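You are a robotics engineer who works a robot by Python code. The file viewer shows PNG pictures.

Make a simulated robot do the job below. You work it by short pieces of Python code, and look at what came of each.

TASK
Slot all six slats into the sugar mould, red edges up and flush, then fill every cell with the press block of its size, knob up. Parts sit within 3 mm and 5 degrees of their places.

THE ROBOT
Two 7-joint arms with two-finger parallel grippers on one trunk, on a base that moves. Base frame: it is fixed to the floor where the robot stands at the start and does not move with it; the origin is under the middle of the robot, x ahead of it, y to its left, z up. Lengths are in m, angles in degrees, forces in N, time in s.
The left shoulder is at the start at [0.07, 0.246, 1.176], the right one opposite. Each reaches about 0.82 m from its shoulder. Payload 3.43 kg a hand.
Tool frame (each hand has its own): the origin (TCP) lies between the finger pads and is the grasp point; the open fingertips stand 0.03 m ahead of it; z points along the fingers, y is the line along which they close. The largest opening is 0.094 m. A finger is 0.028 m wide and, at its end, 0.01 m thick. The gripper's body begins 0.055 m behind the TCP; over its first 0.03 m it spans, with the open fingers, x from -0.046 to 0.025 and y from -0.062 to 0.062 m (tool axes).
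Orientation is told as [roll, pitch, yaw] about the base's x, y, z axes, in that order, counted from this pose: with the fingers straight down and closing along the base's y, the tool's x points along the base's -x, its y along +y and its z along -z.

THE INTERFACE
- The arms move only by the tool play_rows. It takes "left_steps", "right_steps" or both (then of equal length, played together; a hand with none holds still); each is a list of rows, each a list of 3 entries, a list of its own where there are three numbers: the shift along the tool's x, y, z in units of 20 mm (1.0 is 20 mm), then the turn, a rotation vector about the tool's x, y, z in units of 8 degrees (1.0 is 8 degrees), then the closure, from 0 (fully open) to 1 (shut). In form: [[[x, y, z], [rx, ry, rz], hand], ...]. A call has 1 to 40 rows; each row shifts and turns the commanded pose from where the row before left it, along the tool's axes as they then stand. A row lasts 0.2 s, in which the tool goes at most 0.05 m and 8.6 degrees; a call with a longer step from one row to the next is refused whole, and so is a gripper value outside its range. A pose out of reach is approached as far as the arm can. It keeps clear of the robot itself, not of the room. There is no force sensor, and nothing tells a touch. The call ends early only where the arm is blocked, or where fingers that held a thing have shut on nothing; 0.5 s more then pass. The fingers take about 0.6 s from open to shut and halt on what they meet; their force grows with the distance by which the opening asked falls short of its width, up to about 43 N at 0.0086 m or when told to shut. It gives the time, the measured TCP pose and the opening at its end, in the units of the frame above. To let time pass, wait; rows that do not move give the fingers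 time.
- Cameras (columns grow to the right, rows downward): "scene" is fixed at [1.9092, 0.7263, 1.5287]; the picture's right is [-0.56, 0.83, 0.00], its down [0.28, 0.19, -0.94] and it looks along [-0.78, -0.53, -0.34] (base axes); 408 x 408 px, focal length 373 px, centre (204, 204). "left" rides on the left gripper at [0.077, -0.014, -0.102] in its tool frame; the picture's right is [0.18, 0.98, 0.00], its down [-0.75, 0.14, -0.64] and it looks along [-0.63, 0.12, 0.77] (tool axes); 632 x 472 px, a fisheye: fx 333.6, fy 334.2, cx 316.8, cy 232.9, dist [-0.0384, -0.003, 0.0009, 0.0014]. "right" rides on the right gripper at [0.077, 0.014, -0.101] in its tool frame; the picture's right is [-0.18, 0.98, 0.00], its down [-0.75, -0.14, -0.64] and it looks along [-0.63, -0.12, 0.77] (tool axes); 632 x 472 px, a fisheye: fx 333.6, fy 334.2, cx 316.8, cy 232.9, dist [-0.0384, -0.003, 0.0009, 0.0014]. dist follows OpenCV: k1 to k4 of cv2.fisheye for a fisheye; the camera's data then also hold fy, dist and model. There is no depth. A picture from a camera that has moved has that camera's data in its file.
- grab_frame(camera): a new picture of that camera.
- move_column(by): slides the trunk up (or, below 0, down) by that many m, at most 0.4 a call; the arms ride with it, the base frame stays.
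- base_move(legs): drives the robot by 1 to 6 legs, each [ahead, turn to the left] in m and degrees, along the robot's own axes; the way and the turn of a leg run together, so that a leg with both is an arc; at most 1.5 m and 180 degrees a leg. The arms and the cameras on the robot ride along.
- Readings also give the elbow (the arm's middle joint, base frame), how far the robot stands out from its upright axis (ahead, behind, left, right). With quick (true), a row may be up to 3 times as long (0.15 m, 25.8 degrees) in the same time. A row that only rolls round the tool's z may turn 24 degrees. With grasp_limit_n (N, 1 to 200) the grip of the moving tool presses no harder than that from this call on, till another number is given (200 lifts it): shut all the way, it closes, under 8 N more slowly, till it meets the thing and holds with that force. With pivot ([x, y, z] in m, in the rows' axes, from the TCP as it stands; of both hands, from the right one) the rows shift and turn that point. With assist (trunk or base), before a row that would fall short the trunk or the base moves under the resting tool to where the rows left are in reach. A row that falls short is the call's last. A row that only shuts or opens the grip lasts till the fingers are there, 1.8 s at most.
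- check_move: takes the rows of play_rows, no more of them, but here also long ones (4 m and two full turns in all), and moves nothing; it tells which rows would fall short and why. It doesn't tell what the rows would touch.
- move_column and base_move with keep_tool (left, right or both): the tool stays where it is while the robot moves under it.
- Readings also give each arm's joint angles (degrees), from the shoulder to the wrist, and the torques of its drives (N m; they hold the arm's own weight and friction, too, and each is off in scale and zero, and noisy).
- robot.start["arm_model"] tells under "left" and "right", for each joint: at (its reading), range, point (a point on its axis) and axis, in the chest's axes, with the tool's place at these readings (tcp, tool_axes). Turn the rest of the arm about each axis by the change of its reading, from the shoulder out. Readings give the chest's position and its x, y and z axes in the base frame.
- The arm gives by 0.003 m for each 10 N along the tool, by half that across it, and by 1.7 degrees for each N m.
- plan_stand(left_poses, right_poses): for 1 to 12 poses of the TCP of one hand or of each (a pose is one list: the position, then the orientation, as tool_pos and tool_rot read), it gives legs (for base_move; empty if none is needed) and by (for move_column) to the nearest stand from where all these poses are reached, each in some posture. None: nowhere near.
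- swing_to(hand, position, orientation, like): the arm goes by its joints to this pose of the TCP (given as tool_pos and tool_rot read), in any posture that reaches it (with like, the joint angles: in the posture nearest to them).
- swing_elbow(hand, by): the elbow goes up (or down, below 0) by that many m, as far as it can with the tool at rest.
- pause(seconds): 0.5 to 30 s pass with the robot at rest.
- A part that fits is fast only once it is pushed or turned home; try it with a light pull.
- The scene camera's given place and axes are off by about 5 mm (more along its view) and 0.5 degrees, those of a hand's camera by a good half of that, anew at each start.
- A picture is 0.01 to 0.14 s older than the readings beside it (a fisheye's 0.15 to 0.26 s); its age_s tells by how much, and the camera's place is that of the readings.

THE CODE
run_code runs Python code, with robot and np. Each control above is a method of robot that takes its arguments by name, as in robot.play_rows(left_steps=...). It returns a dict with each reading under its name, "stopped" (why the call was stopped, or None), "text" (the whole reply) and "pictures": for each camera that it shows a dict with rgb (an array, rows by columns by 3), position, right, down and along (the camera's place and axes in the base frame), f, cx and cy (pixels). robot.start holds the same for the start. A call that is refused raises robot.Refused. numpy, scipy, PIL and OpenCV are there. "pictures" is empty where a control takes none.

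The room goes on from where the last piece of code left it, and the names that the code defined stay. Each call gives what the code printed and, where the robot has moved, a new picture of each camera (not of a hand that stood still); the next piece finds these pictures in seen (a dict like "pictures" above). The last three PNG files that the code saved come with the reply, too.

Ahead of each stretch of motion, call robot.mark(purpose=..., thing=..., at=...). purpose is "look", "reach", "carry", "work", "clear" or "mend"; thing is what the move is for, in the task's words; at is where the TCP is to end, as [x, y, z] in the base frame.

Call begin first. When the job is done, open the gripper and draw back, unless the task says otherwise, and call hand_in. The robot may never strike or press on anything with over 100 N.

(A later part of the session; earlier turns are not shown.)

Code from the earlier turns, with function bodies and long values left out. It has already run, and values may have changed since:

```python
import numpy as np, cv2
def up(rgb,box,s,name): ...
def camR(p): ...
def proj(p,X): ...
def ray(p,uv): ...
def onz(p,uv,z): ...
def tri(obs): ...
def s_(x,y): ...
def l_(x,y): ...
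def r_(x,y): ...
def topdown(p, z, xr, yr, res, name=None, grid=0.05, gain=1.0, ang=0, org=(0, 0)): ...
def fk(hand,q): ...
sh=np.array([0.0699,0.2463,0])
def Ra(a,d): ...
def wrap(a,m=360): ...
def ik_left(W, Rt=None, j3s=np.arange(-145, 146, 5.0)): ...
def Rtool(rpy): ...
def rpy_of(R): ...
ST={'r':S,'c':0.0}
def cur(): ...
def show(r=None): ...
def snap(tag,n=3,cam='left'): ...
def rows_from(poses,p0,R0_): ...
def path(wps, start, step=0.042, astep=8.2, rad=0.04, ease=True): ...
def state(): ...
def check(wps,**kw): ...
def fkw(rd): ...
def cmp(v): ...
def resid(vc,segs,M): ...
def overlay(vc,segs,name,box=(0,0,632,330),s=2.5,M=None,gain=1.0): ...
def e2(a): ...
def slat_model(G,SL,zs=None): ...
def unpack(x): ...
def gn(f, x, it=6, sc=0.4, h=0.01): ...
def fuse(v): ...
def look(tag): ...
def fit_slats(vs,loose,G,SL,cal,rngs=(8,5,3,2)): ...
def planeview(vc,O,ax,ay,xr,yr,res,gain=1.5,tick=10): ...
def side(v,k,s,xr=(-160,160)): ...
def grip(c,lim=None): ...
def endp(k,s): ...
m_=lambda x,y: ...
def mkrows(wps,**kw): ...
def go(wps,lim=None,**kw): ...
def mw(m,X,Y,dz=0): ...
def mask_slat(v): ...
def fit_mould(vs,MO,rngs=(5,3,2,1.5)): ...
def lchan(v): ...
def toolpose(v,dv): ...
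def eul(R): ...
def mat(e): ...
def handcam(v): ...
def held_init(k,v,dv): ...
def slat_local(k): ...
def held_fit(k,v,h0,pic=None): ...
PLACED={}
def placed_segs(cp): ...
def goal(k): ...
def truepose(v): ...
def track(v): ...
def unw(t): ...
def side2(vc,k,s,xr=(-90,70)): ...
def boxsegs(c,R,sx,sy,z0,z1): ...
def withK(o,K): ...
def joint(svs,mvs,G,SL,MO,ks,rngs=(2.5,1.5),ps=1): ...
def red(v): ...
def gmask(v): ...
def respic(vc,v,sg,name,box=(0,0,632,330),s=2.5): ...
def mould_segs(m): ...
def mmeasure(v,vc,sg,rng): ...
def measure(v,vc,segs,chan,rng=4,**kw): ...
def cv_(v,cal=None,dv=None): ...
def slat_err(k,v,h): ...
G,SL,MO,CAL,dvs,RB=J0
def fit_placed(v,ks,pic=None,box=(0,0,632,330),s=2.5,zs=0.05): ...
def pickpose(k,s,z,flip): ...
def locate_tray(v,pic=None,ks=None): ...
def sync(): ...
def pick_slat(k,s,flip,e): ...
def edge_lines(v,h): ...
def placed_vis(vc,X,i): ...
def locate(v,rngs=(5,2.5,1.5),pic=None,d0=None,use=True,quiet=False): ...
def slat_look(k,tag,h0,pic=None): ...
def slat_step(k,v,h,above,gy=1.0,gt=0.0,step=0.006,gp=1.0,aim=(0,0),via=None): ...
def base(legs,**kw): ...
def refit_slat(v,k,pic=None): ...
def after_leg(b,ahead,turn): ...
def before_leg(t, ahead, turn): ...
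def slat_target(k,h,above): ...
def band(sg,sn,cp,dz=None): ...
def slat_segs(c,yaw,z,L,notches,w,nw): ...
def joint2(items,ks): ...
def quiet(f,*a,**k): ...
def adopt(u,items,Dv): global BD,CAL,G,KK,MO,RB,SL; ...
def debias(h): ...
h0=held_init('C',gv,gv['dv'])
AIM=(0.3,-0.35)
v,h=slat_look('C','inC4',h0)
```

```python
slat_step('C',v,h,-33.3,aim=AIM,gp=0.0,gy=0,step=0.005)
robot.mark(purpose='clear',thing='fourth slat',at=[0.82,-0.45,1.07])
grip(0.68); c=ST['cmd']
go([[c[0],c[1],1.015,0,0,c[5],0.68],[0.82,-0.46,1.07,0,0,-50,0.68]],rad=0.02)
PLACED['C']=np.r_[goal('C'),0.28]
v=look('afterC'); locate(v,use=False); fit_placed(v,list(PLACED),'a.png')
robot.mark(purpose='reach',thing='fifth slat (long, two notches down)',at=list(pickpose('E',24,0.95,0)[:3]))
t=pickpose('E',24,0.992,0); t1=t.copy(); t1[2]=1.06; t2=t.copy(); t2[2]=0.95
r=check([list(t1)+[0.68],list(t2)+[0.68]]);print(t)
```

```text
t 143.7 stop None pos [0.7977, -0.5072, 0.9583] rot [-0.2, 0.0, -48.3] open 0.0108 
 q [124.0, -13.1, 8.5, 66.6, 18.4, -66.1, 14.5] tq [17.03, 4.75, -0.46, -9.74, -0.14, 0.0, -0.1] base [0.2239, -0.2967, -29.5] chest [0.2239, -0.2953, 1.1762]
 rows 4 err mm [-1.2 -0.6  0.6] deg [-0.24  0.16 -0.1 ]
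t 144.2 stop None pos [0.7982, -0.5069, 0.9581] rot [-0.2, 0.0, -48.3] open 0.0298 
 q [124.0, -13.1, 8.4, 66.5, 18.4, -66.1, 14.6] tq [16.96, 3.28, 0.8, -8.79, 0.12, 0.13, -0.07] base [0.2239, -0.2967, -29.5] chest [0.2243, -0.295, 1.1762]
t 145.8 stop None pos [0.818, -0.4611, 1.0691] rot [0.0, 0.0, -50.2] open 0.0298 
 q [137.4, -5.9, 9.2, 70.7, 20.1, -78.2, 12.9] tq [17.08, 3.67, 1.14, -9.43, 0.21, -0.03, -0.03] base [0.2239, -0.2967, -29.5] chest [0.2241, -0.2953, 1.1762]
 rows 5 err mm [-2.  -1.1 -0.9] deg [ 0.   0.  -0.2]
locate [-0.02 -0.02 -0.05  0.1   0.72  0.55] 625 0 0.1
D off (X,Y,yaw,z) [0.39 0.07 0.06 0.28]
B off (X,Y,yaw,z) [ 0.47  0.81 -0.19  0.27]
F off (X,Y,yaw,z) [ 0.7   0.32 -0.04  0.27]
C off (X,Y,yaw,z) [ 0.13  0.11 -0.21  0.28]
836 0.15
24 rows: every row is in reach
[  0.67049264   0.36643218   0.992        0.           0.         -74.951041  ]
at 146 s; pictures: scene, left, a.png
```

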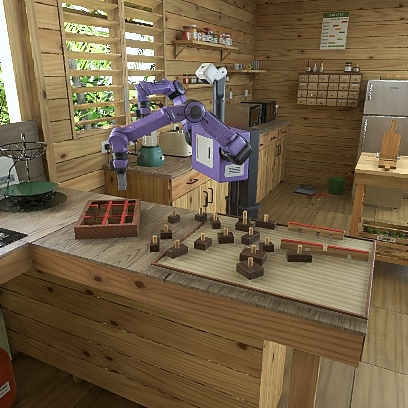

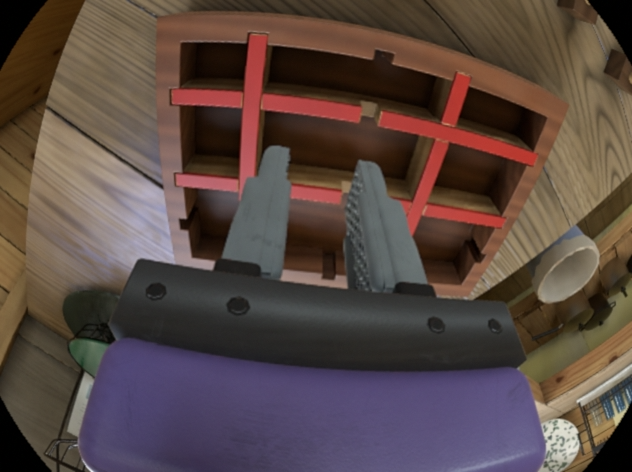

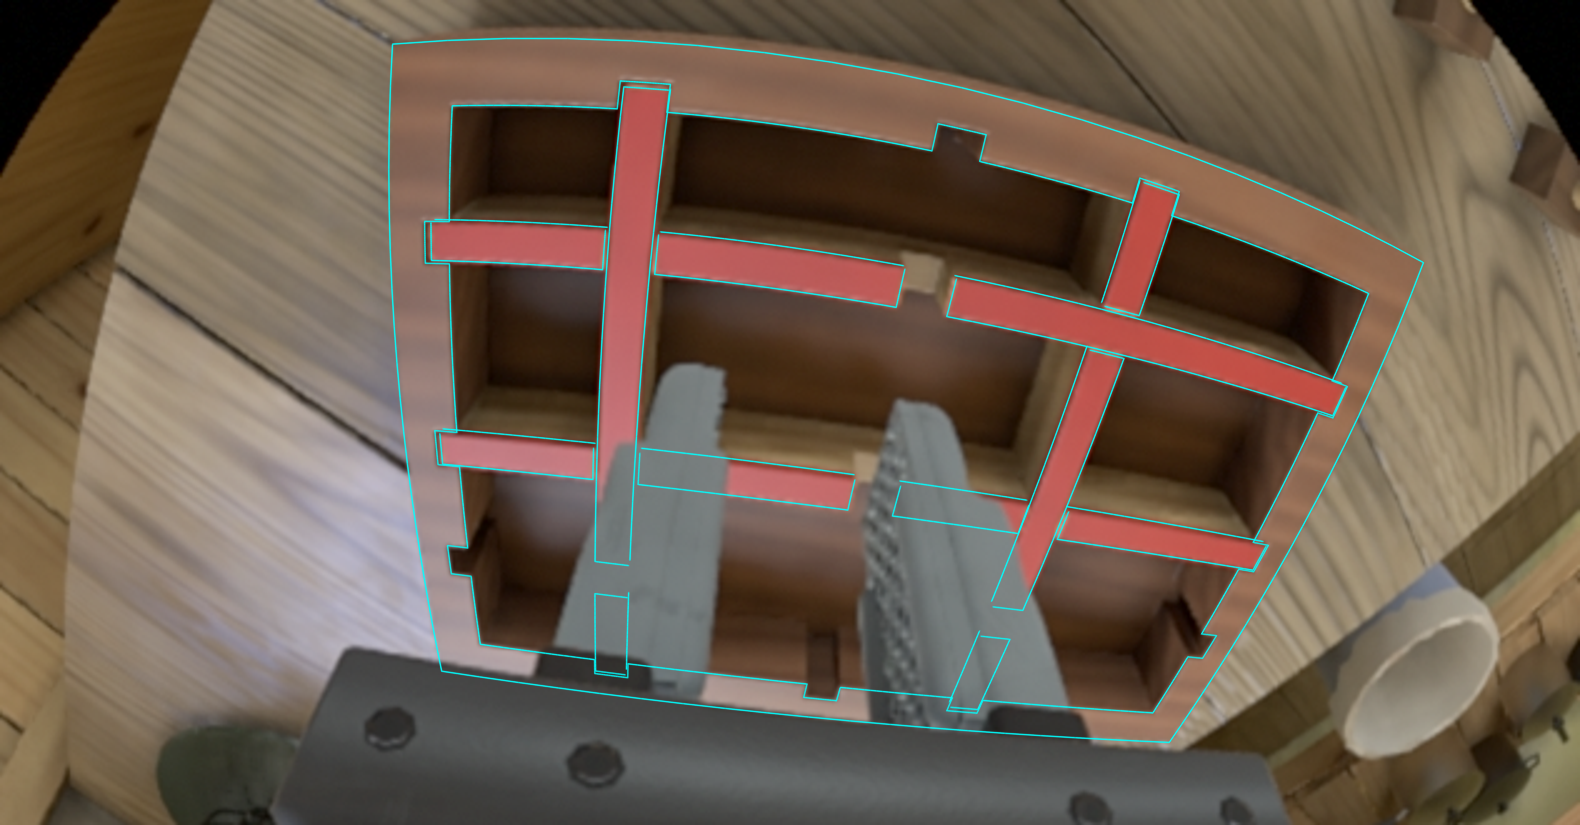

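```python
go([list(t1)+[0.68],list(t)+[0.68]],rad=0.05,step=0.047)
v=look('aboveE'); locate_tray(v); e=track(v)
pick_slat('E',24,0,e)
v=look('gripE'); mask_slat(v); locate_tray(v,ks=['A','E']); h0=held_init('E',v,v['dv']); print(h0.round(2)); h=held_fit('E',v,h0,'a.png'); HS=[h]
```

```text
t 151.4 stop None pos [0.6724, 0.3661, 0.9934] rot [0.0, -0.1, -75.1] open 0.0298 
 q [149.7, 52.7, -91.2, 68.4, 56.5, -75.7, -132.4] tq [2.15, -21.77, -3.23, -7.9, 0.09, 0.06, -0.08] base [0.2239, -0.2967, -29.5] chest [0.2241, -0.2948, 1.1765]
 rows 20 err mm [ 1.9 -0.3  1.4] deg [ 0.   -0.1  -0.15]
tray [ 0.1   0.03 -0.02 -0.03 -0.51  0.  ] 328 0.08
true-cmd [ 1.89 -1.17  1.03] [ 0.06 -0.02 -0.09]
t 153.4 stop None pos [0.6689, 0.3674, 0.9508] rot [0.0, -0.1, -75.1] open 0.0298 
 q [148.3, 56.9, -88.0, 68.1, 54.8, -70.2, -134.8] tq [2.12, -20.86, -3.31, -7.25, 0.15, 0.13, -0.12] base [0.2239, -0.2967, -29.5] chest [0.2242, -0.2948, 1.1765]
 rows 5 err mm [1.1 0.  1.3] deg [ 0.   -0.1  -0.15]
t 153.9 stop None pos [0.6691, 0.3675, 0.9508] rot [0.0, -0.1, -75.1] open 0.0109 
 q [148.3, 57.0, -87.9, 68.0, 54.8, -70.2, -134.8] tq [2.45, -20.6, -3.49, -7.79, 0.12, 0.03, -0.01] base [0.2239, -0.2967, -29.5] chest [0.2242, -0.2949, 1.1765]
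tray [ 0.03 -0.04  0.12 -1.59  0.31 -0.66] 159 0.1
[-21.85   2.55  -9.23  -0.08   0.1    0.01]
held E [-22.64   2.55  -9.24   0.     0.1   -0.01  -0.14] 24 0.07
at 154 s; pictures: scene, left, a.png
```

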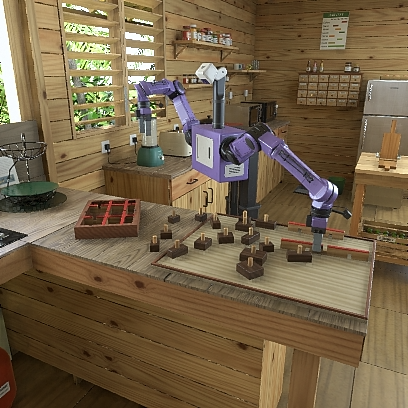

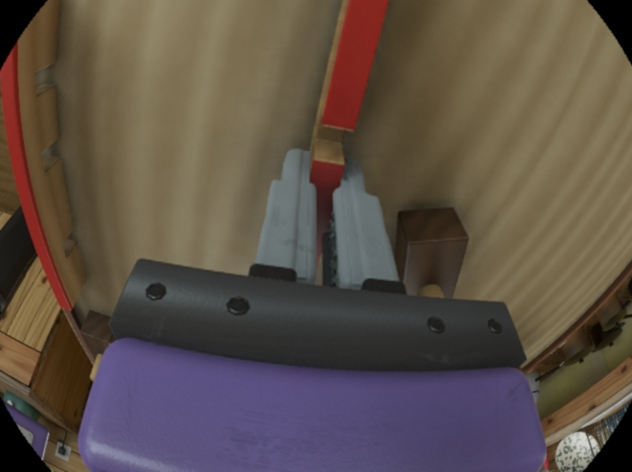

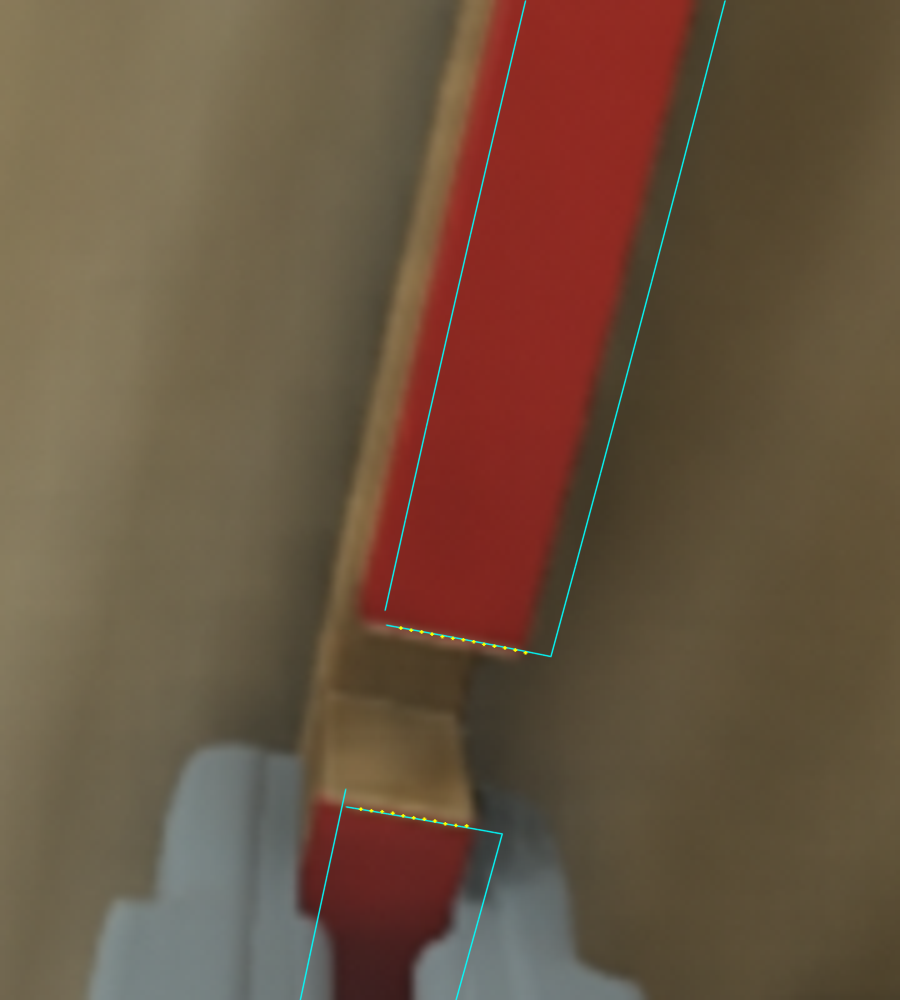

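```python
h0[:3]=[-22.6,0.5,-9.7]; h=held_fit('E',v,h0); HS=[h]
robot.mark(purpose='carry',thing='fifth slat into the sugar mould',at=list(slat_target('E',h,-34)[:3]))
t=before_leg(slat_target('E',h,70),0,-23); t[3:5]=0; c=ST['cmd']; print(t)
w=[[c[0],c[1],1.055,0,0,c[5],1],list(t)+[1]]
r=check(w,rad=0.025)
if 'every row' in r['text']:
    go(w,rad=0.025); vI=look('liftE'); HS.append(held_fit('E',vI,h0))
    base([[0,-23]]); v,h=slat_look('E','overE',h0,'a.png'); sync()
```

```text
held E [-22.44   0.55  -9.71  -0.     0.1   -0.18  -0.01] 160 0.05
[ 0.96729323 -0.20597895  1.06211283  0.          0.         64.91523279]
21 rows: every row is in reach
t 159.2 stop None pos [0.9675, -0.207, 1.0614] rot [0.3, -0.1, 64.8] open 0.0109 
 q [116.3, -5.4, -55.2, 57.5, 79.5, -96.7, 83.2] tq [18.43, -2.41, -4.55, -6.77, 0.24, 0.12, -0.08] base [0.2239, -0.2967, -29.5] chest [0.2244, -0.2948, 1.1758]
 rows 21 err mm [ 0.2 -1.  -0.7] deg [ 0.3  -0.1  -0.12]
held E [-22.24   0.43  -9.72  -0.     0.1   -0.17   0.02] 161 0.08
t 161.7 stop None pos [0.9433, -0.5052, 1.0614] rot [0.2, 0.0, 41.7] open 0.0109 
 q [116.4, -5.4, -55.1, 57.6, 79.4, -96.5, 83.0] tq [17.89, -2.71, -5.07, -7.05, 0.16, 0.09, -0.04] base [0.2248, -0.2919, -52.2] chest [0.2238, -0.2957, 1.1758]
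 edge clearance 0.31396623989522626 [0.656, 0.272, 0.496, 0.457]
held E [-22.21   0.41  -9.72  -0.     0.1   -0.04   0.06] 160 0.07
locate [-0.1  -0.01 -0.05  0.01 -0.1   0.6 ] 582 474 0.15
bottom mid (along,across,above rim) [-1.2  -1.57 69.68] ends across -1.25 -1.89 ends z 69.9 69.5 rpy [ 0.16  0.09 -0.12]
true-cmd [ 0.37 -0.41  0.36] [-0.04 -0.01 -0.02]
at 162 s; pictures: scene, right, left, a.png
```

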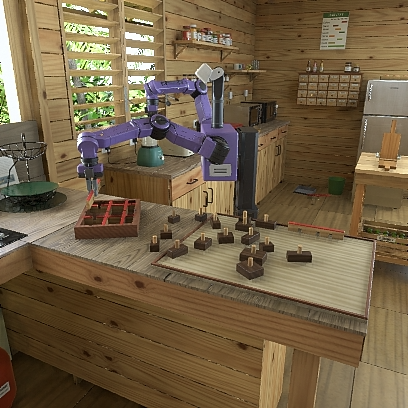

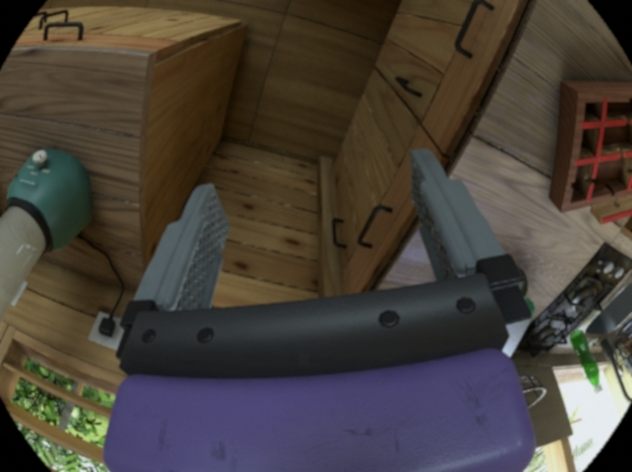

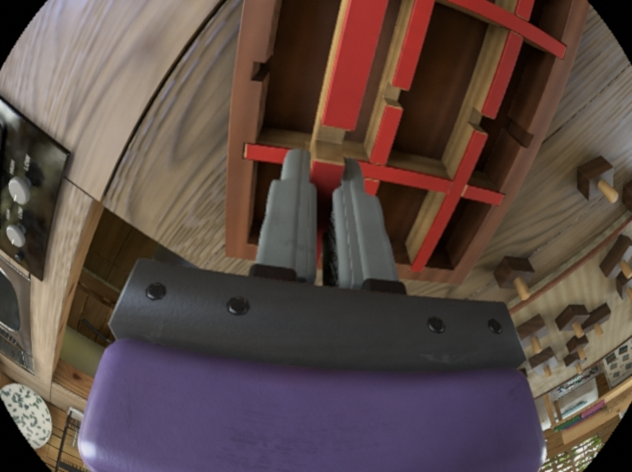

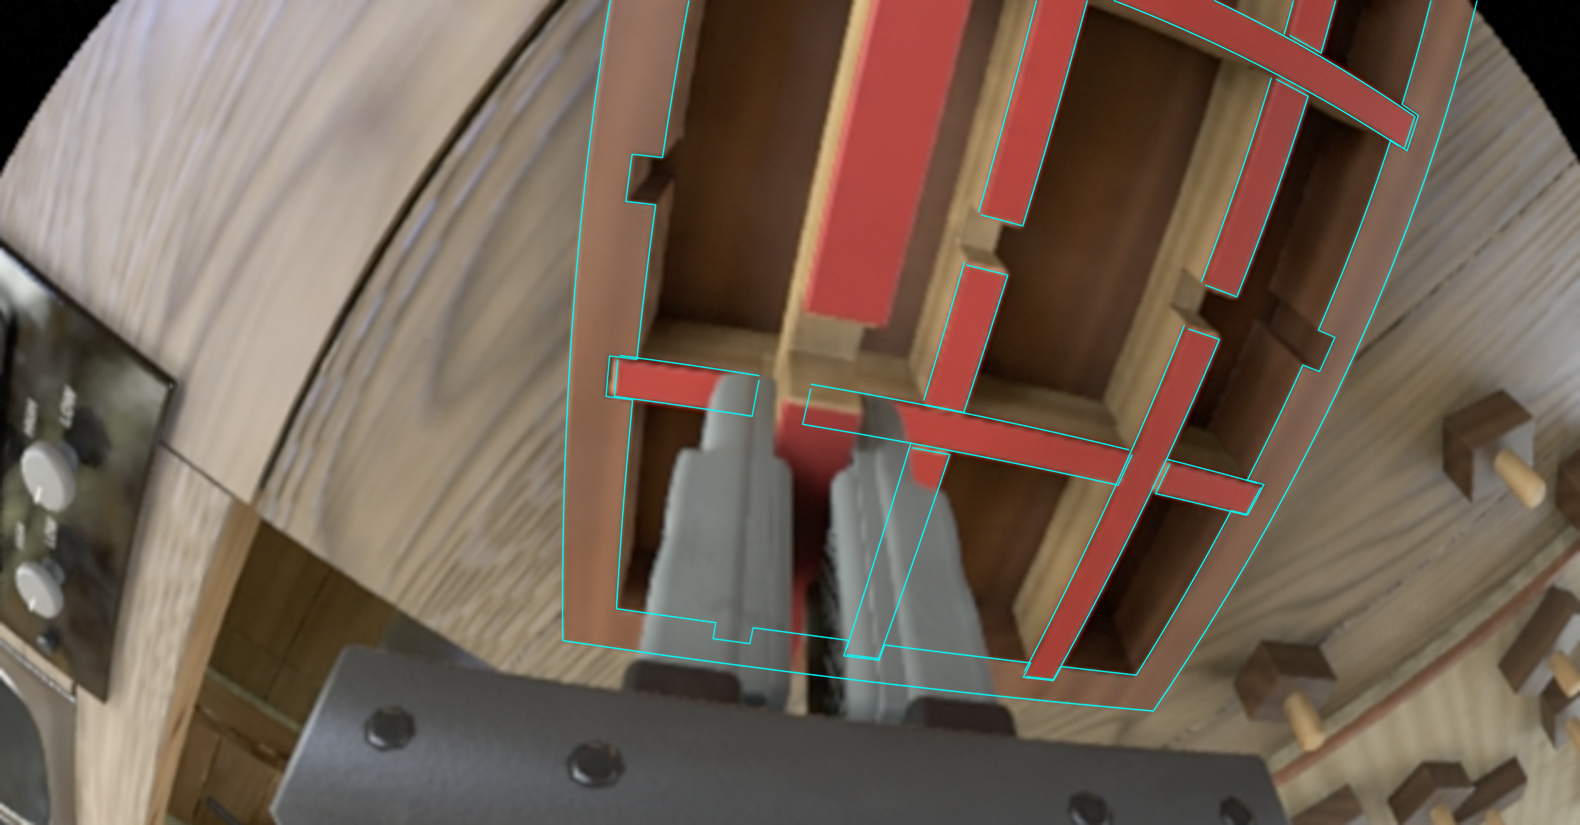

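```python
def shoulder():
    r=ST['r']; return np.array(r['chest position'])+np.array(r['chest axes']).T@sh
def slant(k,aim,z,sl=0.12):
    r=state()[:3]-shoulder(); r[2]=0; r/=np.linalg.norm(r); r=mat([0,0,MO['yaw']+goal(k)[2]]).T@r; return np.array(aim)-sl*z*r[:2]
AIM=(0.1,0.1)
slat_step('E',v,h,25,gt=0.8,step=0.015,aim=slant('E',AIM,25),via=50); v,h=slat_look('E','hoverE1',h0)
slat_step('E',v,h,12,gt=0,gy=0.6,aim=slant('E',AIM,12),step=0.005); v,h=slat_look('E','hoverE2',h0); print(slant('E',AIM,12))
slat_step('E',v,h,4,gt=0,gy=0.6,aim=slant('E',AIM,4),step=0.003); v,h=slat_look('E','hoverE3',h0); print(slant('E',AIM,4))
```

```text
t 163.6 stop None pos [0.9406, -0.5005, 1.0154] rot [0.3, 0.0, 41.7] open 0.0109 
 q [113.4, -6.4, -53.9, 61.4, 78.9, -89.8, 78.2] tq [18.31, -2.38, -5.14, -6.75, 0.2, 0.16, -0.14] base [0.2248, -0.2919, -52.2] chest [0.2245, -0.2953, 1.1758]
 rows 5 err mm [-0.3  0.4 -1.1] deg [ 0.23  0.07 -0.12]
held E [-22.22   0.43  -9.71  -0.     0.1   -0.03   0.03] 160 0.08
locate [-0.13 -0.06 -0.07 -0.08 -0.82  0.54] 531 507 0.15
bottom mid (along,across,above rim) [-1.28  2.9  24.48] ends across 3.21 2.6 ends z 24.7 24.3 rpy [ 0.08  0.07 -0.12]
true-cmd [-0.31 -1.38  0.12] [ 0.01  0.04 -0.16]
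t 165.4 stop None pos [0.9416, -0.5012, 1.0042] rot [0.2, 0.0, 41.7] open 0.0109 
 q [112.1, -6.0, -53.5, 61.1, 78.7, -88.4, 77.5] tq [17.41, -1.4, -5.25, -6.79, 0.15, 0.16, -0.08] base [0.2248, -0.2919, -52.2] chest [0.2244, -0.2952, 1.1758]
 rows 4 err mm [-0.9  0.1  0.2] deg [ 0.13  0.07 -0.19]
held E [-22.22   0.43  -9.72  -0.     0.1   -0.03   0.05] 160 0.08
locate [-0.15 -0.07 -0.02  0.56 -0.18 -0.02] 518 519 0.16
bottom mid (along,across,above rim) [ 0.03  1.73 11.84] ends across 1.95 1.5 ends z 12.1 11.6 rpy [ 0.11  0.09 -0.09]
true-cmd [-0.18 -1.03 -0.07] [ 0.04  0.06 -0.22]
[-0.3004995   1.48318479]
t 167.0 stop None pos [0.9426, -0.5037, 0.9972] rot [0.2, 0.0, 41.7] open 0.0109 
 q [111.3, -5.6, -53.2, 60.5, 78.6, -87.7, 77.5] tq [17.81, -1.54, -4.95, -6.93, 0.19, 0.13, -0.12] base [0.2248, -0.2919, -52.2] chest [0.2244, -0.2952, 1.1758]
 rows 4 err mm [-0.6 -1.5  1. ] deg [ 0.13  0.07 -0.24]
held E [-22.22   0.44  -9.71  -0.     0.1   -0.01   0.03] 160 0.08
locate [-0.12 -0.02 -0.06  1.05  0.44 -0.38] 507 518 0.18
bottom mid (along,across,above rim) [0.35 0.07 4.91] ends across 0.2 -0.05 ends z 5.2 4.7 rpy [ 0.1   0.09 -0.05]
true-cmd [ 0.4  -1.16  0.8 ] [ 0.03  0.06 -0.27]
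[-0.03212404  0.56145773]
at 167 s; pictures: scene, left
```

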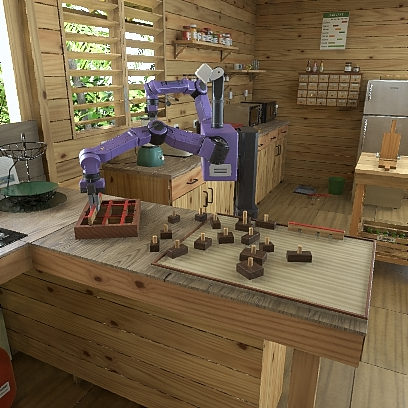

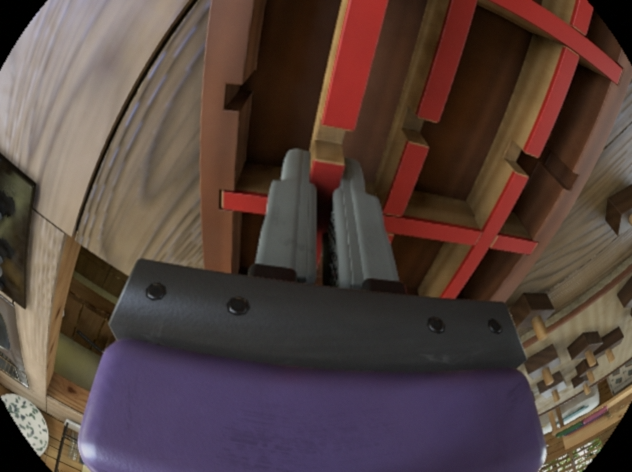

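```python
slat_step('E',v,h,-2.2,gy=0,gp=0.3,aim=AIM,step=0.0025); v,h=slat_look('E','inE1',h0); show()
```

```text
t 168.6 stop None pos [0.9437, -0.5037, 0.9881] rot [0.3, 0.0, 41.8] open 0.0109 
 q [110.6, -5.4, -53.0, 60.2, 78.5, -86.9, 77.3] tq [18.17, -1.31, -5.42, -7.05, 0.24, 0.18, -0.08] base [0.2248, -0.2919, -52.2] chest [0.2244, -0.2952, 1.1758]
 rows 4 err mm [ 0.5 -1.5 -1. ] deg [ 0.23  0.07 -0.14]
held E [-22.22   0.43  -9.72  -0.     0.1   -0.02   0.05] 160 0.09
locate [-0.1  -0.04 -0.06  0.38  0.54  1.09] 493 519 0.18
bottom mid (along,across,above rim) [ 0.68 -0.58 -2.76] ends across -0.65 -0.5 ends z -2.5 -3.0 rpy [0.12 0.08 0.03]
true-cmd [ 1.13 -1.4   0.21] [ 0.06  0.05 -0.22]
t 169.1 stop None pos [0.9437, -0.5037, 0.988] rot [0.2, 0.0, 41.8] open 0.0109 
 q [110.6, -5.4, -53.0, 60.2, 78.5, -86.9, 77.2] tq [18.3, -1.85, -5.25, -6.72, 0.19, 0.1, -0.04] base [0.2248, -0.2919, -52.2] chest [0.2244, -0.2952, 1.1758]
at 169 s; pictures: scene, left
```

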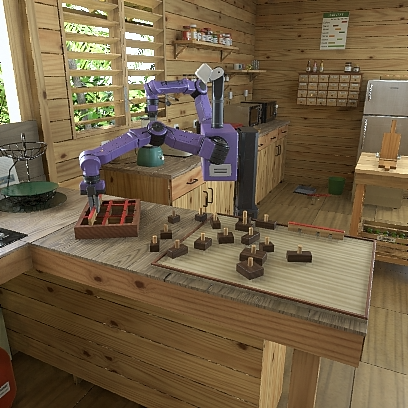

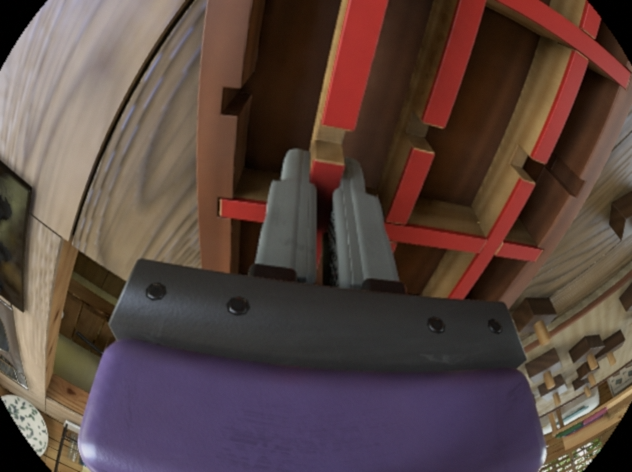

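```python
AIM=(0.15,0.45)
slat_step('E',v,h,-13,gy=0,gp=0.6,aim=AIM,step=0.003); v,h=slat_look('E','inE2',h0); show()
```

```text
t 170.3 stop None pos [0.9431, -0.5022, 0.9796] rot [0.2, 0.0, 41.8] open 0.0109 
 q [109.0, -6.2, -54.3, 60.9, 80.7, -86.4, 76.1] tq [18.71, -2.37, -5.54, -6.09, 0.17, 0.05, -0.18] base [0.2248, -0.2919, -52.2] chest [0.2245, -0.2953, 1.1761]
 rows 5 err mm [ 0.6 -0.2  0.7] deg [ 0.13  0.07 -0.14]
held E [-22.21   0.43  -9.71  -0.     0.1   -0.03   0.03] 160 0.08
locate [-0.18 -0.03 -0.05 -0.08 -0.44 -0.05] 478 513 0.19
bottom mid (along,across,above rim) [ -0.09   0.51 -12.26] ends across 0.41 0.6 ends z -12.0 -12.5 rpy [0.07 0.11 0.04]
true-cmd [ 0.47 -1.3   0.91] [ 0.    0.07 -0.21]
t 170.8 stop None pos [0.9431, -0.5022, 0.9798] rot [0.2, 0.0, 41.8] open 0.0109 
 q [109.0, -6.2, -54.4, 60.9, 80.7, -86.4, 76.1] tq [18.49, -2.23, -5.68, -6.14, 0.14, 0.01, -0.12] base [0.2248, -0.2919, -52.2] chest [0.2245, -0.2953, 1.1761]
at 171 s; pictures: scene, left
```

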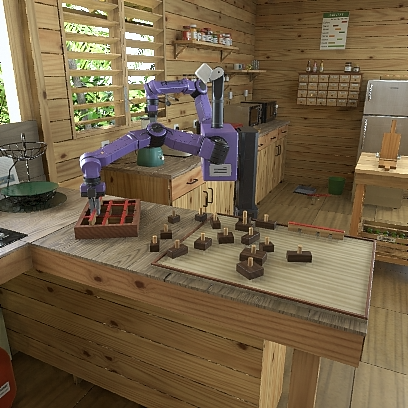

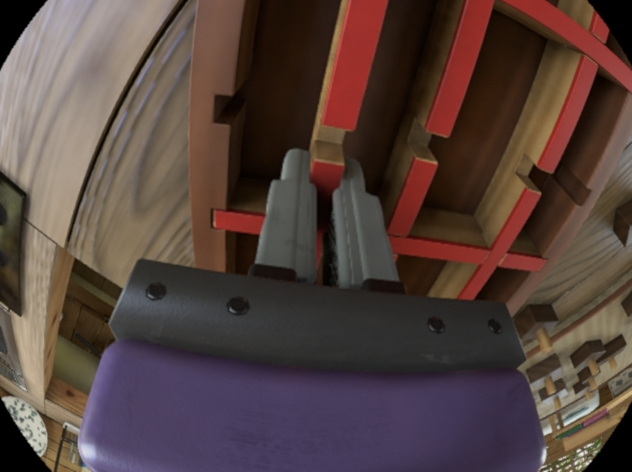

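```python
slat_step('E',v,h,-19.5,gy=0,gp=0.0,aim=AIM,step=0.0025); v,h=slat_look('E','inE3',h0); show()
```

```text
t 172.0 stop None pos [0.944, -0.5022, 0.9719] rot [0.2, 0.1, 41.8] open 0.0109 
 q [108.4, -6.2, -54.0, 61.0, 80.7, -85.5, 75.7] tq [17.54, -2.24, -5.36, -5.98, 0.1, -0.07, -0.1] base [0.2248, -0.2919, -52.2] chest [0.2246, -0.2953, 1.1761]
 rows 4 err mm [ 1.5 -0.2  0.2] deg [ 0.13  0.17 -0.14]
held E [-22.21   0.46  -9.72  -0.     0.1    0.01   0.04] 160 0.09
locate [-0.21 -0.02  0.05  0.34  0.18  0.41] 455 505 0.19
bottom mid (along,across,above rim) [ -0.26   0.48 -19.89] ends across 0.22 0.74 ends z -19.4 -20.4 rpy [0.03 0.18 0.1 ]
true-cmd [ 0.37 -1.36  0.45] [-0.04  0.15 -0.16]
t 172.5 stop None pos [0.943, -0.5031, 0.9722] rot [0.2, 0.0, 41.7] open 0.0109 
 q [108.3, -6.0, -54.0, 60.7, 80.6, -85.5, 75.8] tq [18.1, -1.33, -5.73, -6.26, 0.18, 0.1, -0.16] base [0.2248, -0.2919, -52.2] chest [0.2244, -0.2952, 1.1761]
at 172 s; pictures: scene, left
```

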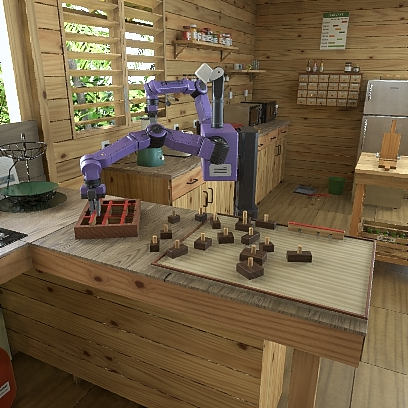

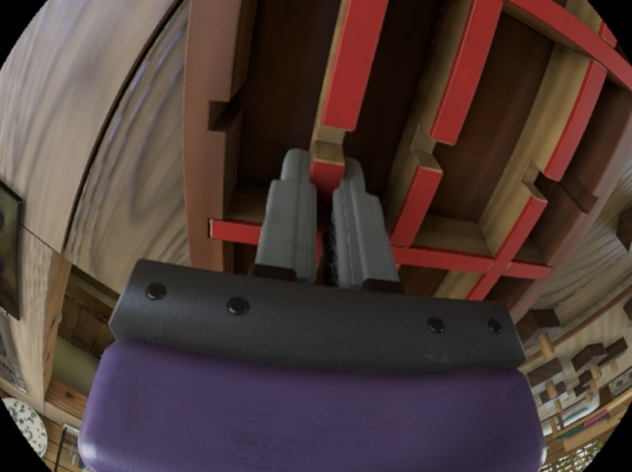

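```python
slat_step('E',v,h,-33.3,aim=AIM,gp=0.0,gy=0,step=0.005)
robot.mark(purpose='clear',thing='fifth slat',at=[0.86,-0.48,1.08])
grip(0.68); c=ST['cmd']
go([[c[0],c[1],1.015,0,0,c[5],0.68],[0.86,-0.48,1.08,0,0,50,0.68]],rad=0.02)
PLACED['E']=np.r_[goal('E'),0.28]
v=look('afterE'); locate(v,use=False); fit_placed(v,list(PLACED),'a.png')
robot.mark(purpose='reach',thing='sixth slat (short, three notches down)',at=list(pickpose('A',32,0.95,1)[:3]))
base([[0,23]]); vJ=look('turn4'); sync()
t=pickpose('A',32,0.992,1); t1=t.copy(); t1[2]=1.06; t2=t.copy(); t2[2]=0.95
r=check([list(t1)+[0.68],list(t2)+[0.68]]);print(t)
if 'every row' in r['text']:
    go([list(t1)+[0.68],list(t)+[0.68]],rad=0.05,step=0.047)
    v=look('aboveA'); locate_tray(v); e=track(v)
```

```text
t 173.6 stop None pos [0.942, -0.5038, 0.9592] rot [0.2, 0.0, 41.7] open 0.0109 
 q [107.1, -5.8, -53.5, 60.4, 80.5, -84.1, 75.2] tq [18.08, -1.43, -5.41, -6.24, 0.22, 0.13, -0.1] base [0.2248, -0.2919, -52.2] chest [0.2244, -0.2953, 1.1761]
 rows 4 err mm [-0.5 -1.8  0.8] deg [ 0.13  0.07 -0.24]
t 174.1 stop None pos [0.9421, -0.5042, 0.959] rot [0.1, -0.1, 42.2] open 0.0301 
 q [107.0, -5.7, -53.5, 60.3, 80.5, -84.1, 75.8] tq [17.16, -1.1, -5.38, -5.67, 0.17, 0.09, -0.05] base [0.2248, -0.2919, -52.2] chest [0.2242, -0.2952, 1.1761]
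t 175.8 stop None pos [0.8608, -0.4795, 1.0795] rot [0.0, 0.0, 50.2] open 0.0301 
 q [133.0, -17.8, -46.6, 86.5, 70.0, -85.5, 82.4] tq [14.99, -0.83, -5.34, -7.67, 0.13, 0.01, 0.01] base [0.2248, -0.2919, -52.2] chest [0.2245, -0.2954, 1.1763]
 rows 5 err mm [ 0.8  0.5 -0.5] deg [0.  0.  0.2]
locate [-0.07 -0.02 -0.08  0.29 -0.3   0.36] 534 0 0.14
D off (X,Y,yaw,z) [ 0.35 -0.18 -0.01  0.28]
B off (X,Y,yaw,z) [ 0.5   0.97 -0.01  0.27]
F off (X,Y,yaw,z) [ 0.79  0.37 -0.04  0.27]
C off (X,Y,yaw,z) [ 0.29  0.29 -0.07  0.28]
E off (X,Y,yaw,z) [-0.43 -0.01 -0.14  0.28]
953 0.16
t 178.9 stop None pos [0.8819, -0.2123, 1.0805] rot [0.1, 0.0, 73.5] open 0.0301 
 q [137.7, -13.1, -39.3, 86.4, 59.9, -81.1, 85.4] tq [14.57, -0.79, -4.65, -8.62, 0.1, 0.1, -0.06] base [0.2248, -0.2948, -29.0] chest [0.2227, -0.2953, 1.1751]
 edge clearance 0.3144198998438429 [0.587, 0.272, 0.447, 0.458]
18 rows: every row is in reach
[ 0.51822557  0.27675198  0.992       0.          0.         99.16383009]
t 183.1 stop None pos [0.5174, 0.2719, 0.9903] rot [-0.2, 0.2, 99.4] open 0.0301 
 q [153.3, 35.0, -103.7, 111.1, 62.2, -59.8, 7.9] tq [0.72, -16.47, -4.03, -6.21, 0.23, 0.09, -0.06] base [0.2248, -0.2948, -29.0] chest [0.2253, -0.2952, 1.1755]
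 rows 16 err mm [-0.8 -4.9 -1.7] deg [-0.2   0.2   0.24]
tray [ 0.01 -0.    0.17  0.35  0.48  0.22] 153 0.06
true-cmd [-0.17 -4.41 -0.93] [-0.2  -0.01  0.27]
at 184 s; pictures: scene, right, left, a.png
```

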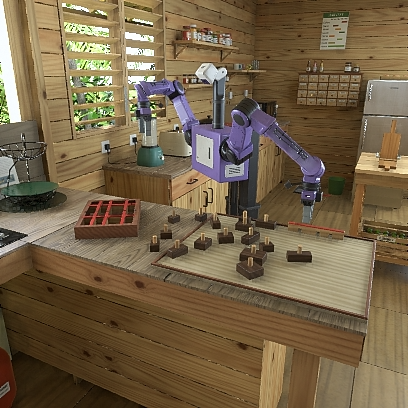

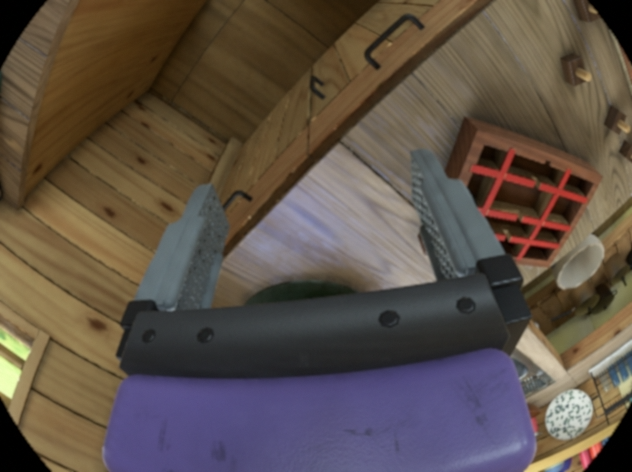

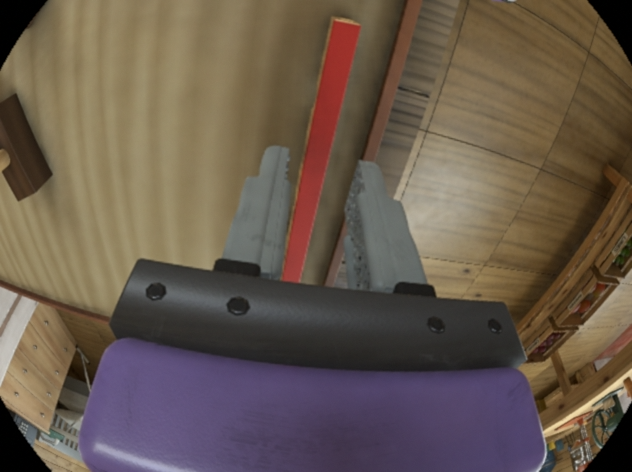

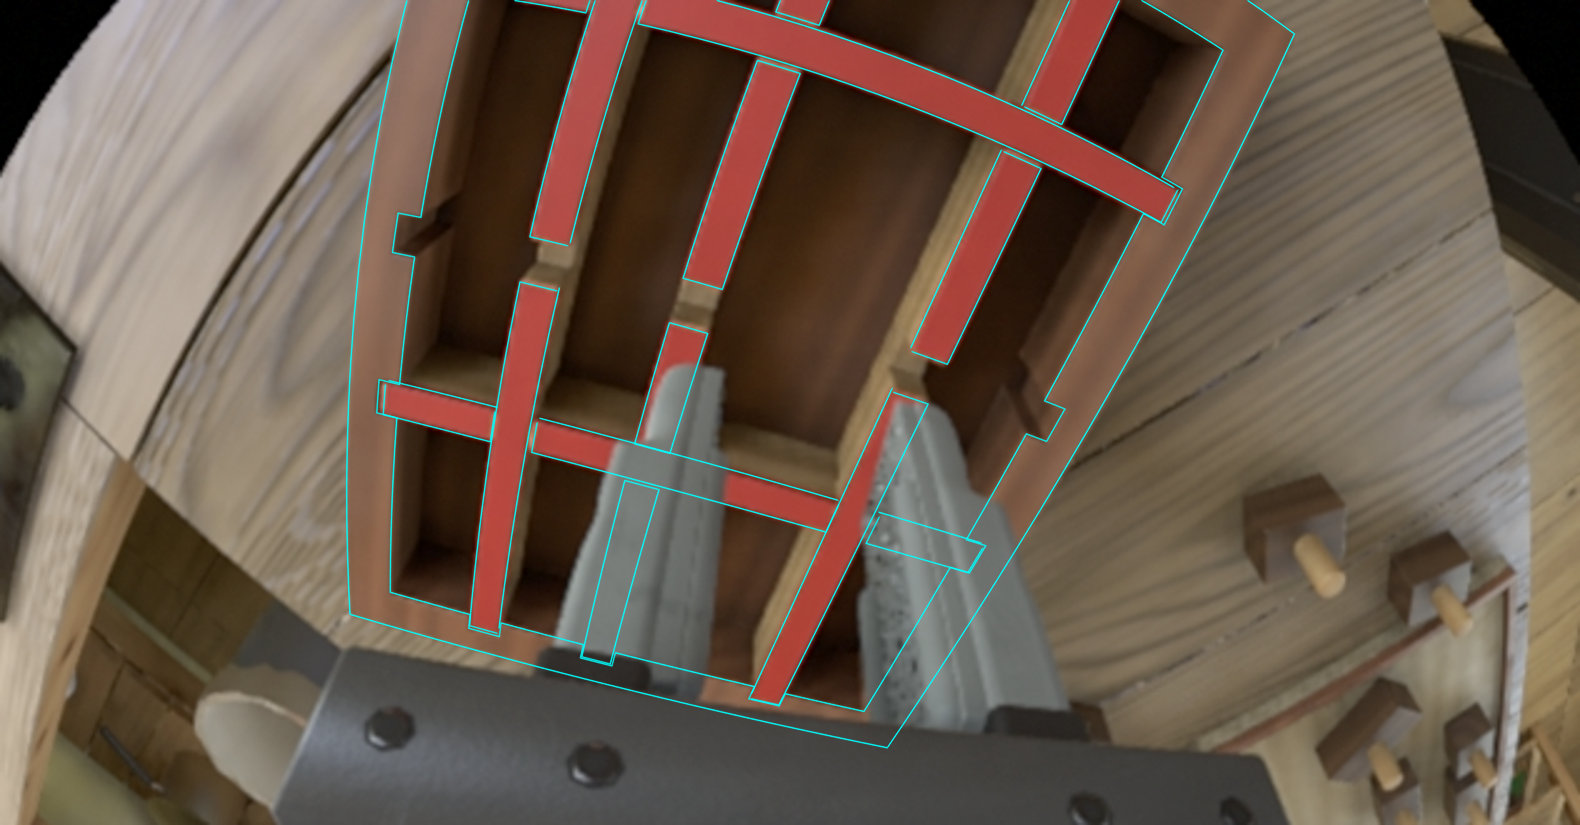

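```python
pick_slat('A',32,1,e)
v=look('gripA'); mask_slat(v); v['dv']=np.zeros(6); h0=held_init('A',v,v['dv']); print(h0.round(2)); h0[1]=0.5; h=held_fit('A',v,h0,'a.png'); h0[0]=h[0]; HS=[h]
robot.mark(purpose='carry',thing='sixth slat into the sugar mould',at=list(slat_target('A',h,-34)[:3]))
c=ST['cmd']; t=unw(slat_target('A',h,55)); t[3:5]=0; t[:2]+=[-0.005,0.004]; t2=unw(slat_target('A',h,-34))
w=[[c[0],c[1],1.06,0,0,c[5],1],list(t)+[1]]
r=check(w+[list(t2)+[1]],rad=0.025)
if 'every row' in r['text']:
    go(w,rad=0.025); v,h=slat_look('A','overA',h0,'b.png')
```

```text
t 184.9 stop None pos [0.5194, 0.2794, 0.9494] rot [-0.2, 0.0, 99.2] open 0.0301 
 q [154.4, 40.8, -101.0, 109.5, 62.8, -53.7, 4.6] tq [1.13, -16.62, -3.7, -5.24, 0.2, 0.17, -0.1] base [0.2248, -0.2948, -29.0] chest [0.2251, -0.295, 1.1755]
 rows 4 err mm [ 0.2 -1.9 -2. ] deg [-0.2   0.    0.04]
t 185.4 stop None pos [0.5195, 0.2794, 0.9493] rot [-0.2, 0.0, 99.2] open 0.0108 
 q [154.3, 40.8, -101.0, 109.5, 62.8, -53.7, 4.6] tq [1.21, -16.43, -3.88, -6.12, 0.16, 0.0, -0.08] base [0.2248, -0.2948, -29.0] chest [0.225, -0.2951, 1.1755]
[ 30.33   1.35  -8.91  -0.15  -0.   179.9 ]
held A [ 30.81   0.31  -8.91  -0.    -0.   179.86   0.08] 174 0.05
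25 rows: every row is in reach
t 191.4 stop None pos [0.8551, -0.4532, 1.0454] rot [0.1, -0.2, -48.1] open 0.0108 
 q [129.9, -10.4, -1.5, 62.0, 31.0, -79.8, 7.7] tq [17.26, 3.49, -0.13, -10.51, 0.21, 0.16, -0.08] base [0.2248, -0.2948, -29.0] chest [0.2248, -0.2953, 1.1751]
 rows 23 err mm [-1.4 -2.4 -0.9] deg [ 0.1  -0.2   0.02]
held A [ 30.89   0.45  -8.91  -0.    -0.   179.93  -0.18] 163 0.08
locate [-0.05 -0.01 -0.03 -0.25 -0.   -0.42] 738 791 0.15
bottom mid (along,across,above rim) [ 4.83  4.11 53.79] ends across 3.78 4.44 ends z 54.4 53.2 rpy [-0.18  0.31  0.18]
true-cmd [-1.52 -2.98 -1.38] [ 0.18 -0.32  0.07]
at 192 s; pictures: scene, left, a.png, b.png
```

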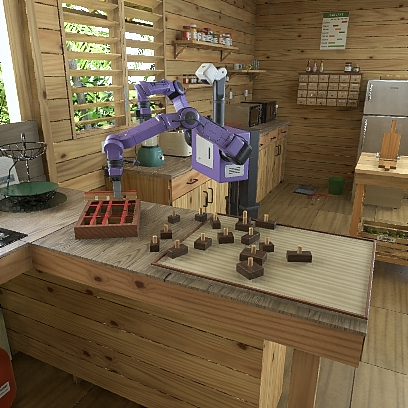

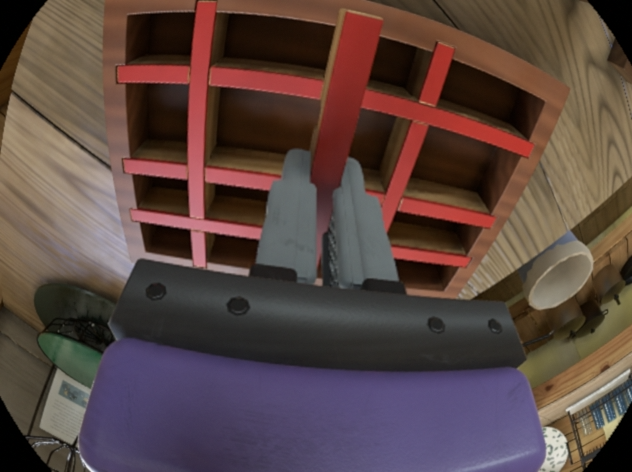

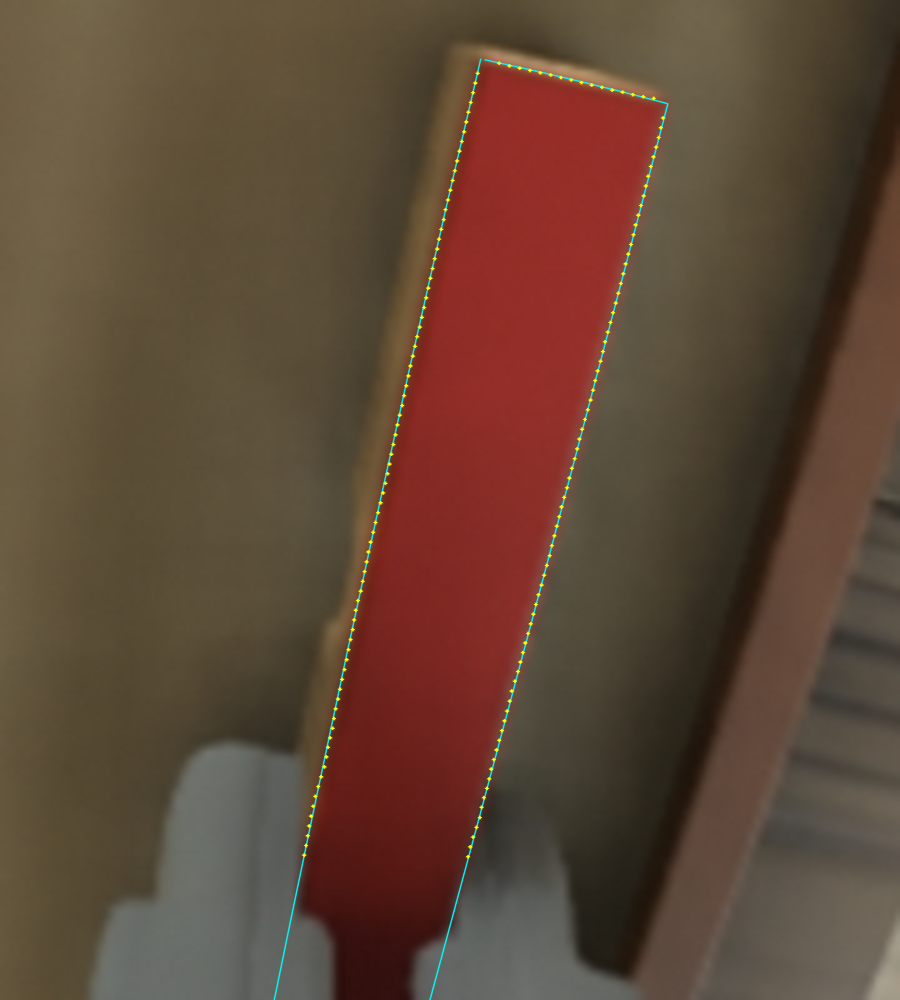

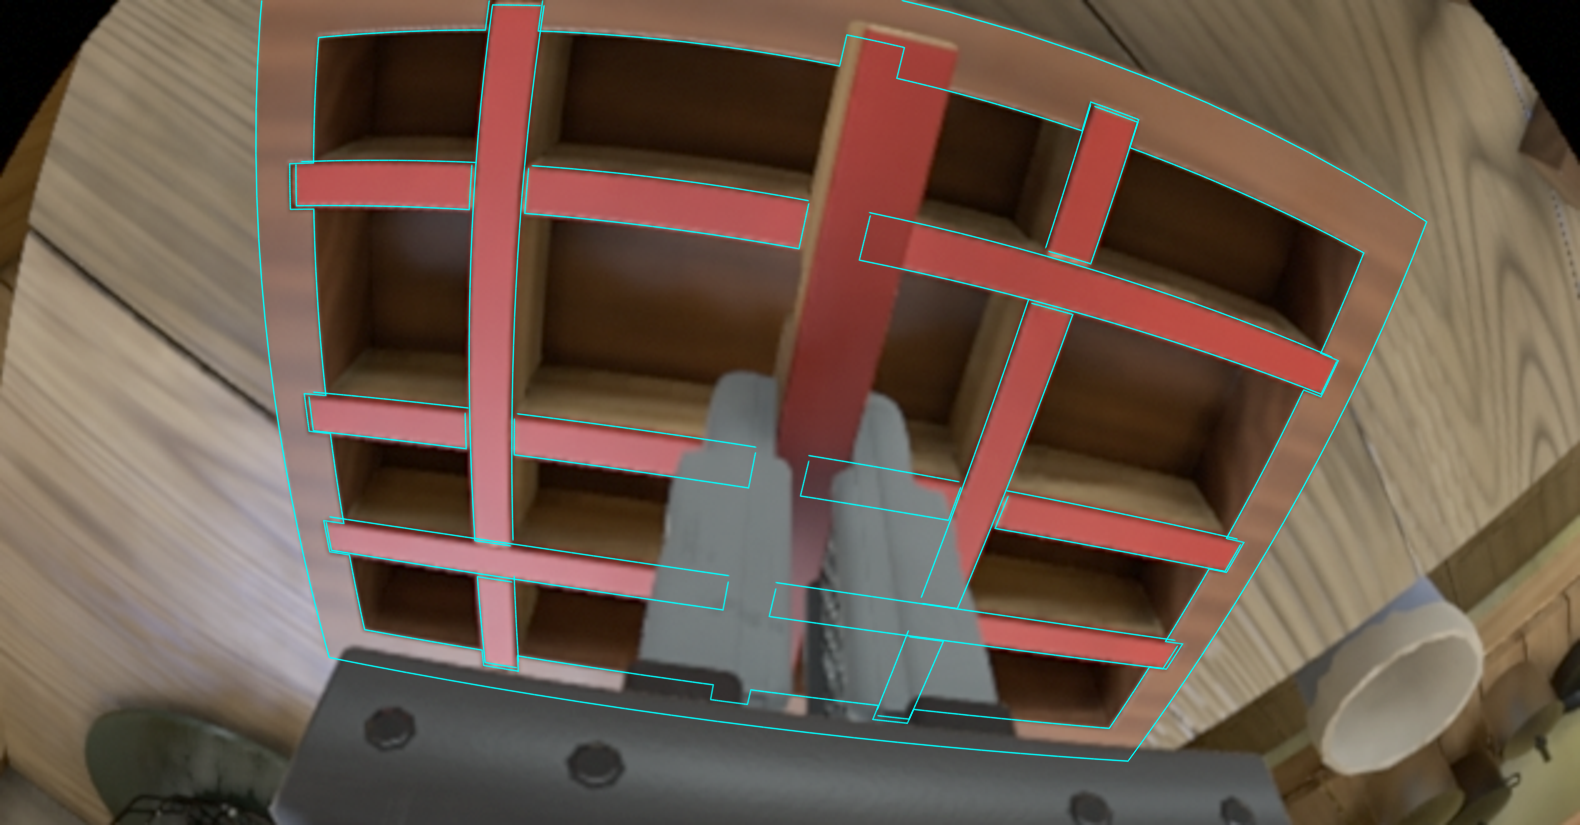

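```python
AIM=(0.05,-0.2); YA=np.array([0,0,0,0,0,0.12])
slat_step('A',v,h+YA,25,gt=0.8,gy=0.5,step=0.015,aim=slant('A',AIM,25)); v,h=slat_look('A','hoverA1',h0)
slat_step('A',v,h+YA,12,gt=0,gy=0.4,aim=slant('A',AIM,12),gp=0.9,step=0.005); v,h=slat_look('A','hoverA2',h0); print(slant('A',AIM,12))
slat_step('A',v,h+YA,4,gt=0,gy=0.4,aim=slant('A',AIM,4),gp=0.8,step=0.003); v,h=slat_look('A','hoverA3',h0); print(slant('A',AIM,4))
```

```text
t 192.9 stop None pos [0.8604, -0.452, 1.0169] rot [-0.3, 0.3, -47.9] open 0.0108 
 q [126.2, -10.0, -1.8, 60.8, 30.2, -77.6, 6.5] tq [17.69, 1.88, -0.4, -9.96, 0.19, 0.02, -0.04] base [0.2248, -0.2948, -29.0] chest [0.2249, -0.2953, 1.1751]
 rows 2 err mm [-0.5 -2.4 -0.8] deg [-0.16  0.05  0.37]
held A [ 30.87   0.38  -8.91  -0.    -0.   179.89  -0.16] 163 0.08
locate [-0.04 -0.03 -0.02 -0.56 -0.36 -1.15] 731 852 0.17
bottom mid (along,across,above rim) [ 2.75  0.5  24.23] ends across 0.16 0.85 ends z 23.7 24.7 rpy [ 0.28 -0.26  0.18]
true-cmd [-1.24 -3.37 -2.01] [-0.13  0.    0.23]
t 194.6 stop None pos [0.8617, -0.452, 1.005] rot [-0.3, 0.3, -48.3] open 0.0108 
 q [124.7, -9.8, -1.9, 60.2, 29.6, -76.4, 5.7] tq [18.01, 2.7, 0.31, -9.4, 0.14, 0.18, -0.11] base [0.2248, -0.2948, -29.0] chest [0.2249, -0.2954, 1.1751]
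 rows 4 err mm [-0.3 -1.9 -0.3] deg [-0.16  0.05  0.09]
held A [ 30.86   0.33  -8.91  -0.    -0.   179.85  -0.14] 163 0.1
locate [-0.02 -0.04 -0.04  0.27 -0.5  -0.89] 754 833 0.17
bottom mid (along,across,above rim) [ 1.43 -1.11 12.62] ends across -0.53 -1.7 ends z 12.1 13.1 rpy [ 0.29 -0.27 -0.31]
true-cmd [-0.1  -2.58 -1.24] [-0.14  0.01 -0.13]
[1.45988619 0.09295208]
t 196.3 stop None pos [0.862, -0.4528, 0.9961] rot [-0.3, 0.4, -48.5] open 0.0108 
 q [123.9, -9.9, -2.0, 60.1, 29.3, -75.5, 5.2] tq [17.46, 1.77, -0.26, -9.92, 0.15, 0.11, -0.06] base [0.2248, -0.2948, -29.0] chest [0.2251, -0.2953, 1.1751]
 rows 4 err mm [ 0.2 -1.5 -0.4] deg [-0.16  0.15 -0.19]
held A [ 30.85   0.33  -8.91  -0.    -0.01 179.84  -0.15] 163 0.09
locate [-0.04  0.02 -0.07  0.36  0.07  0.05] 763 843 0.18
bottom mid (along,across,above rim) [ 0.87 -1.17  4.73] ends across -0.59 -1.74 ends z 4.2 5.2 rpy [ 0.29 -0.26 -0.31]
true-cmd [ 0.49 -1.82 -0.37] [-0.14  0.01 -0.2 ]
[ 0.52008648 -0.10295001]
at 197 s; pictures: scene, left
```

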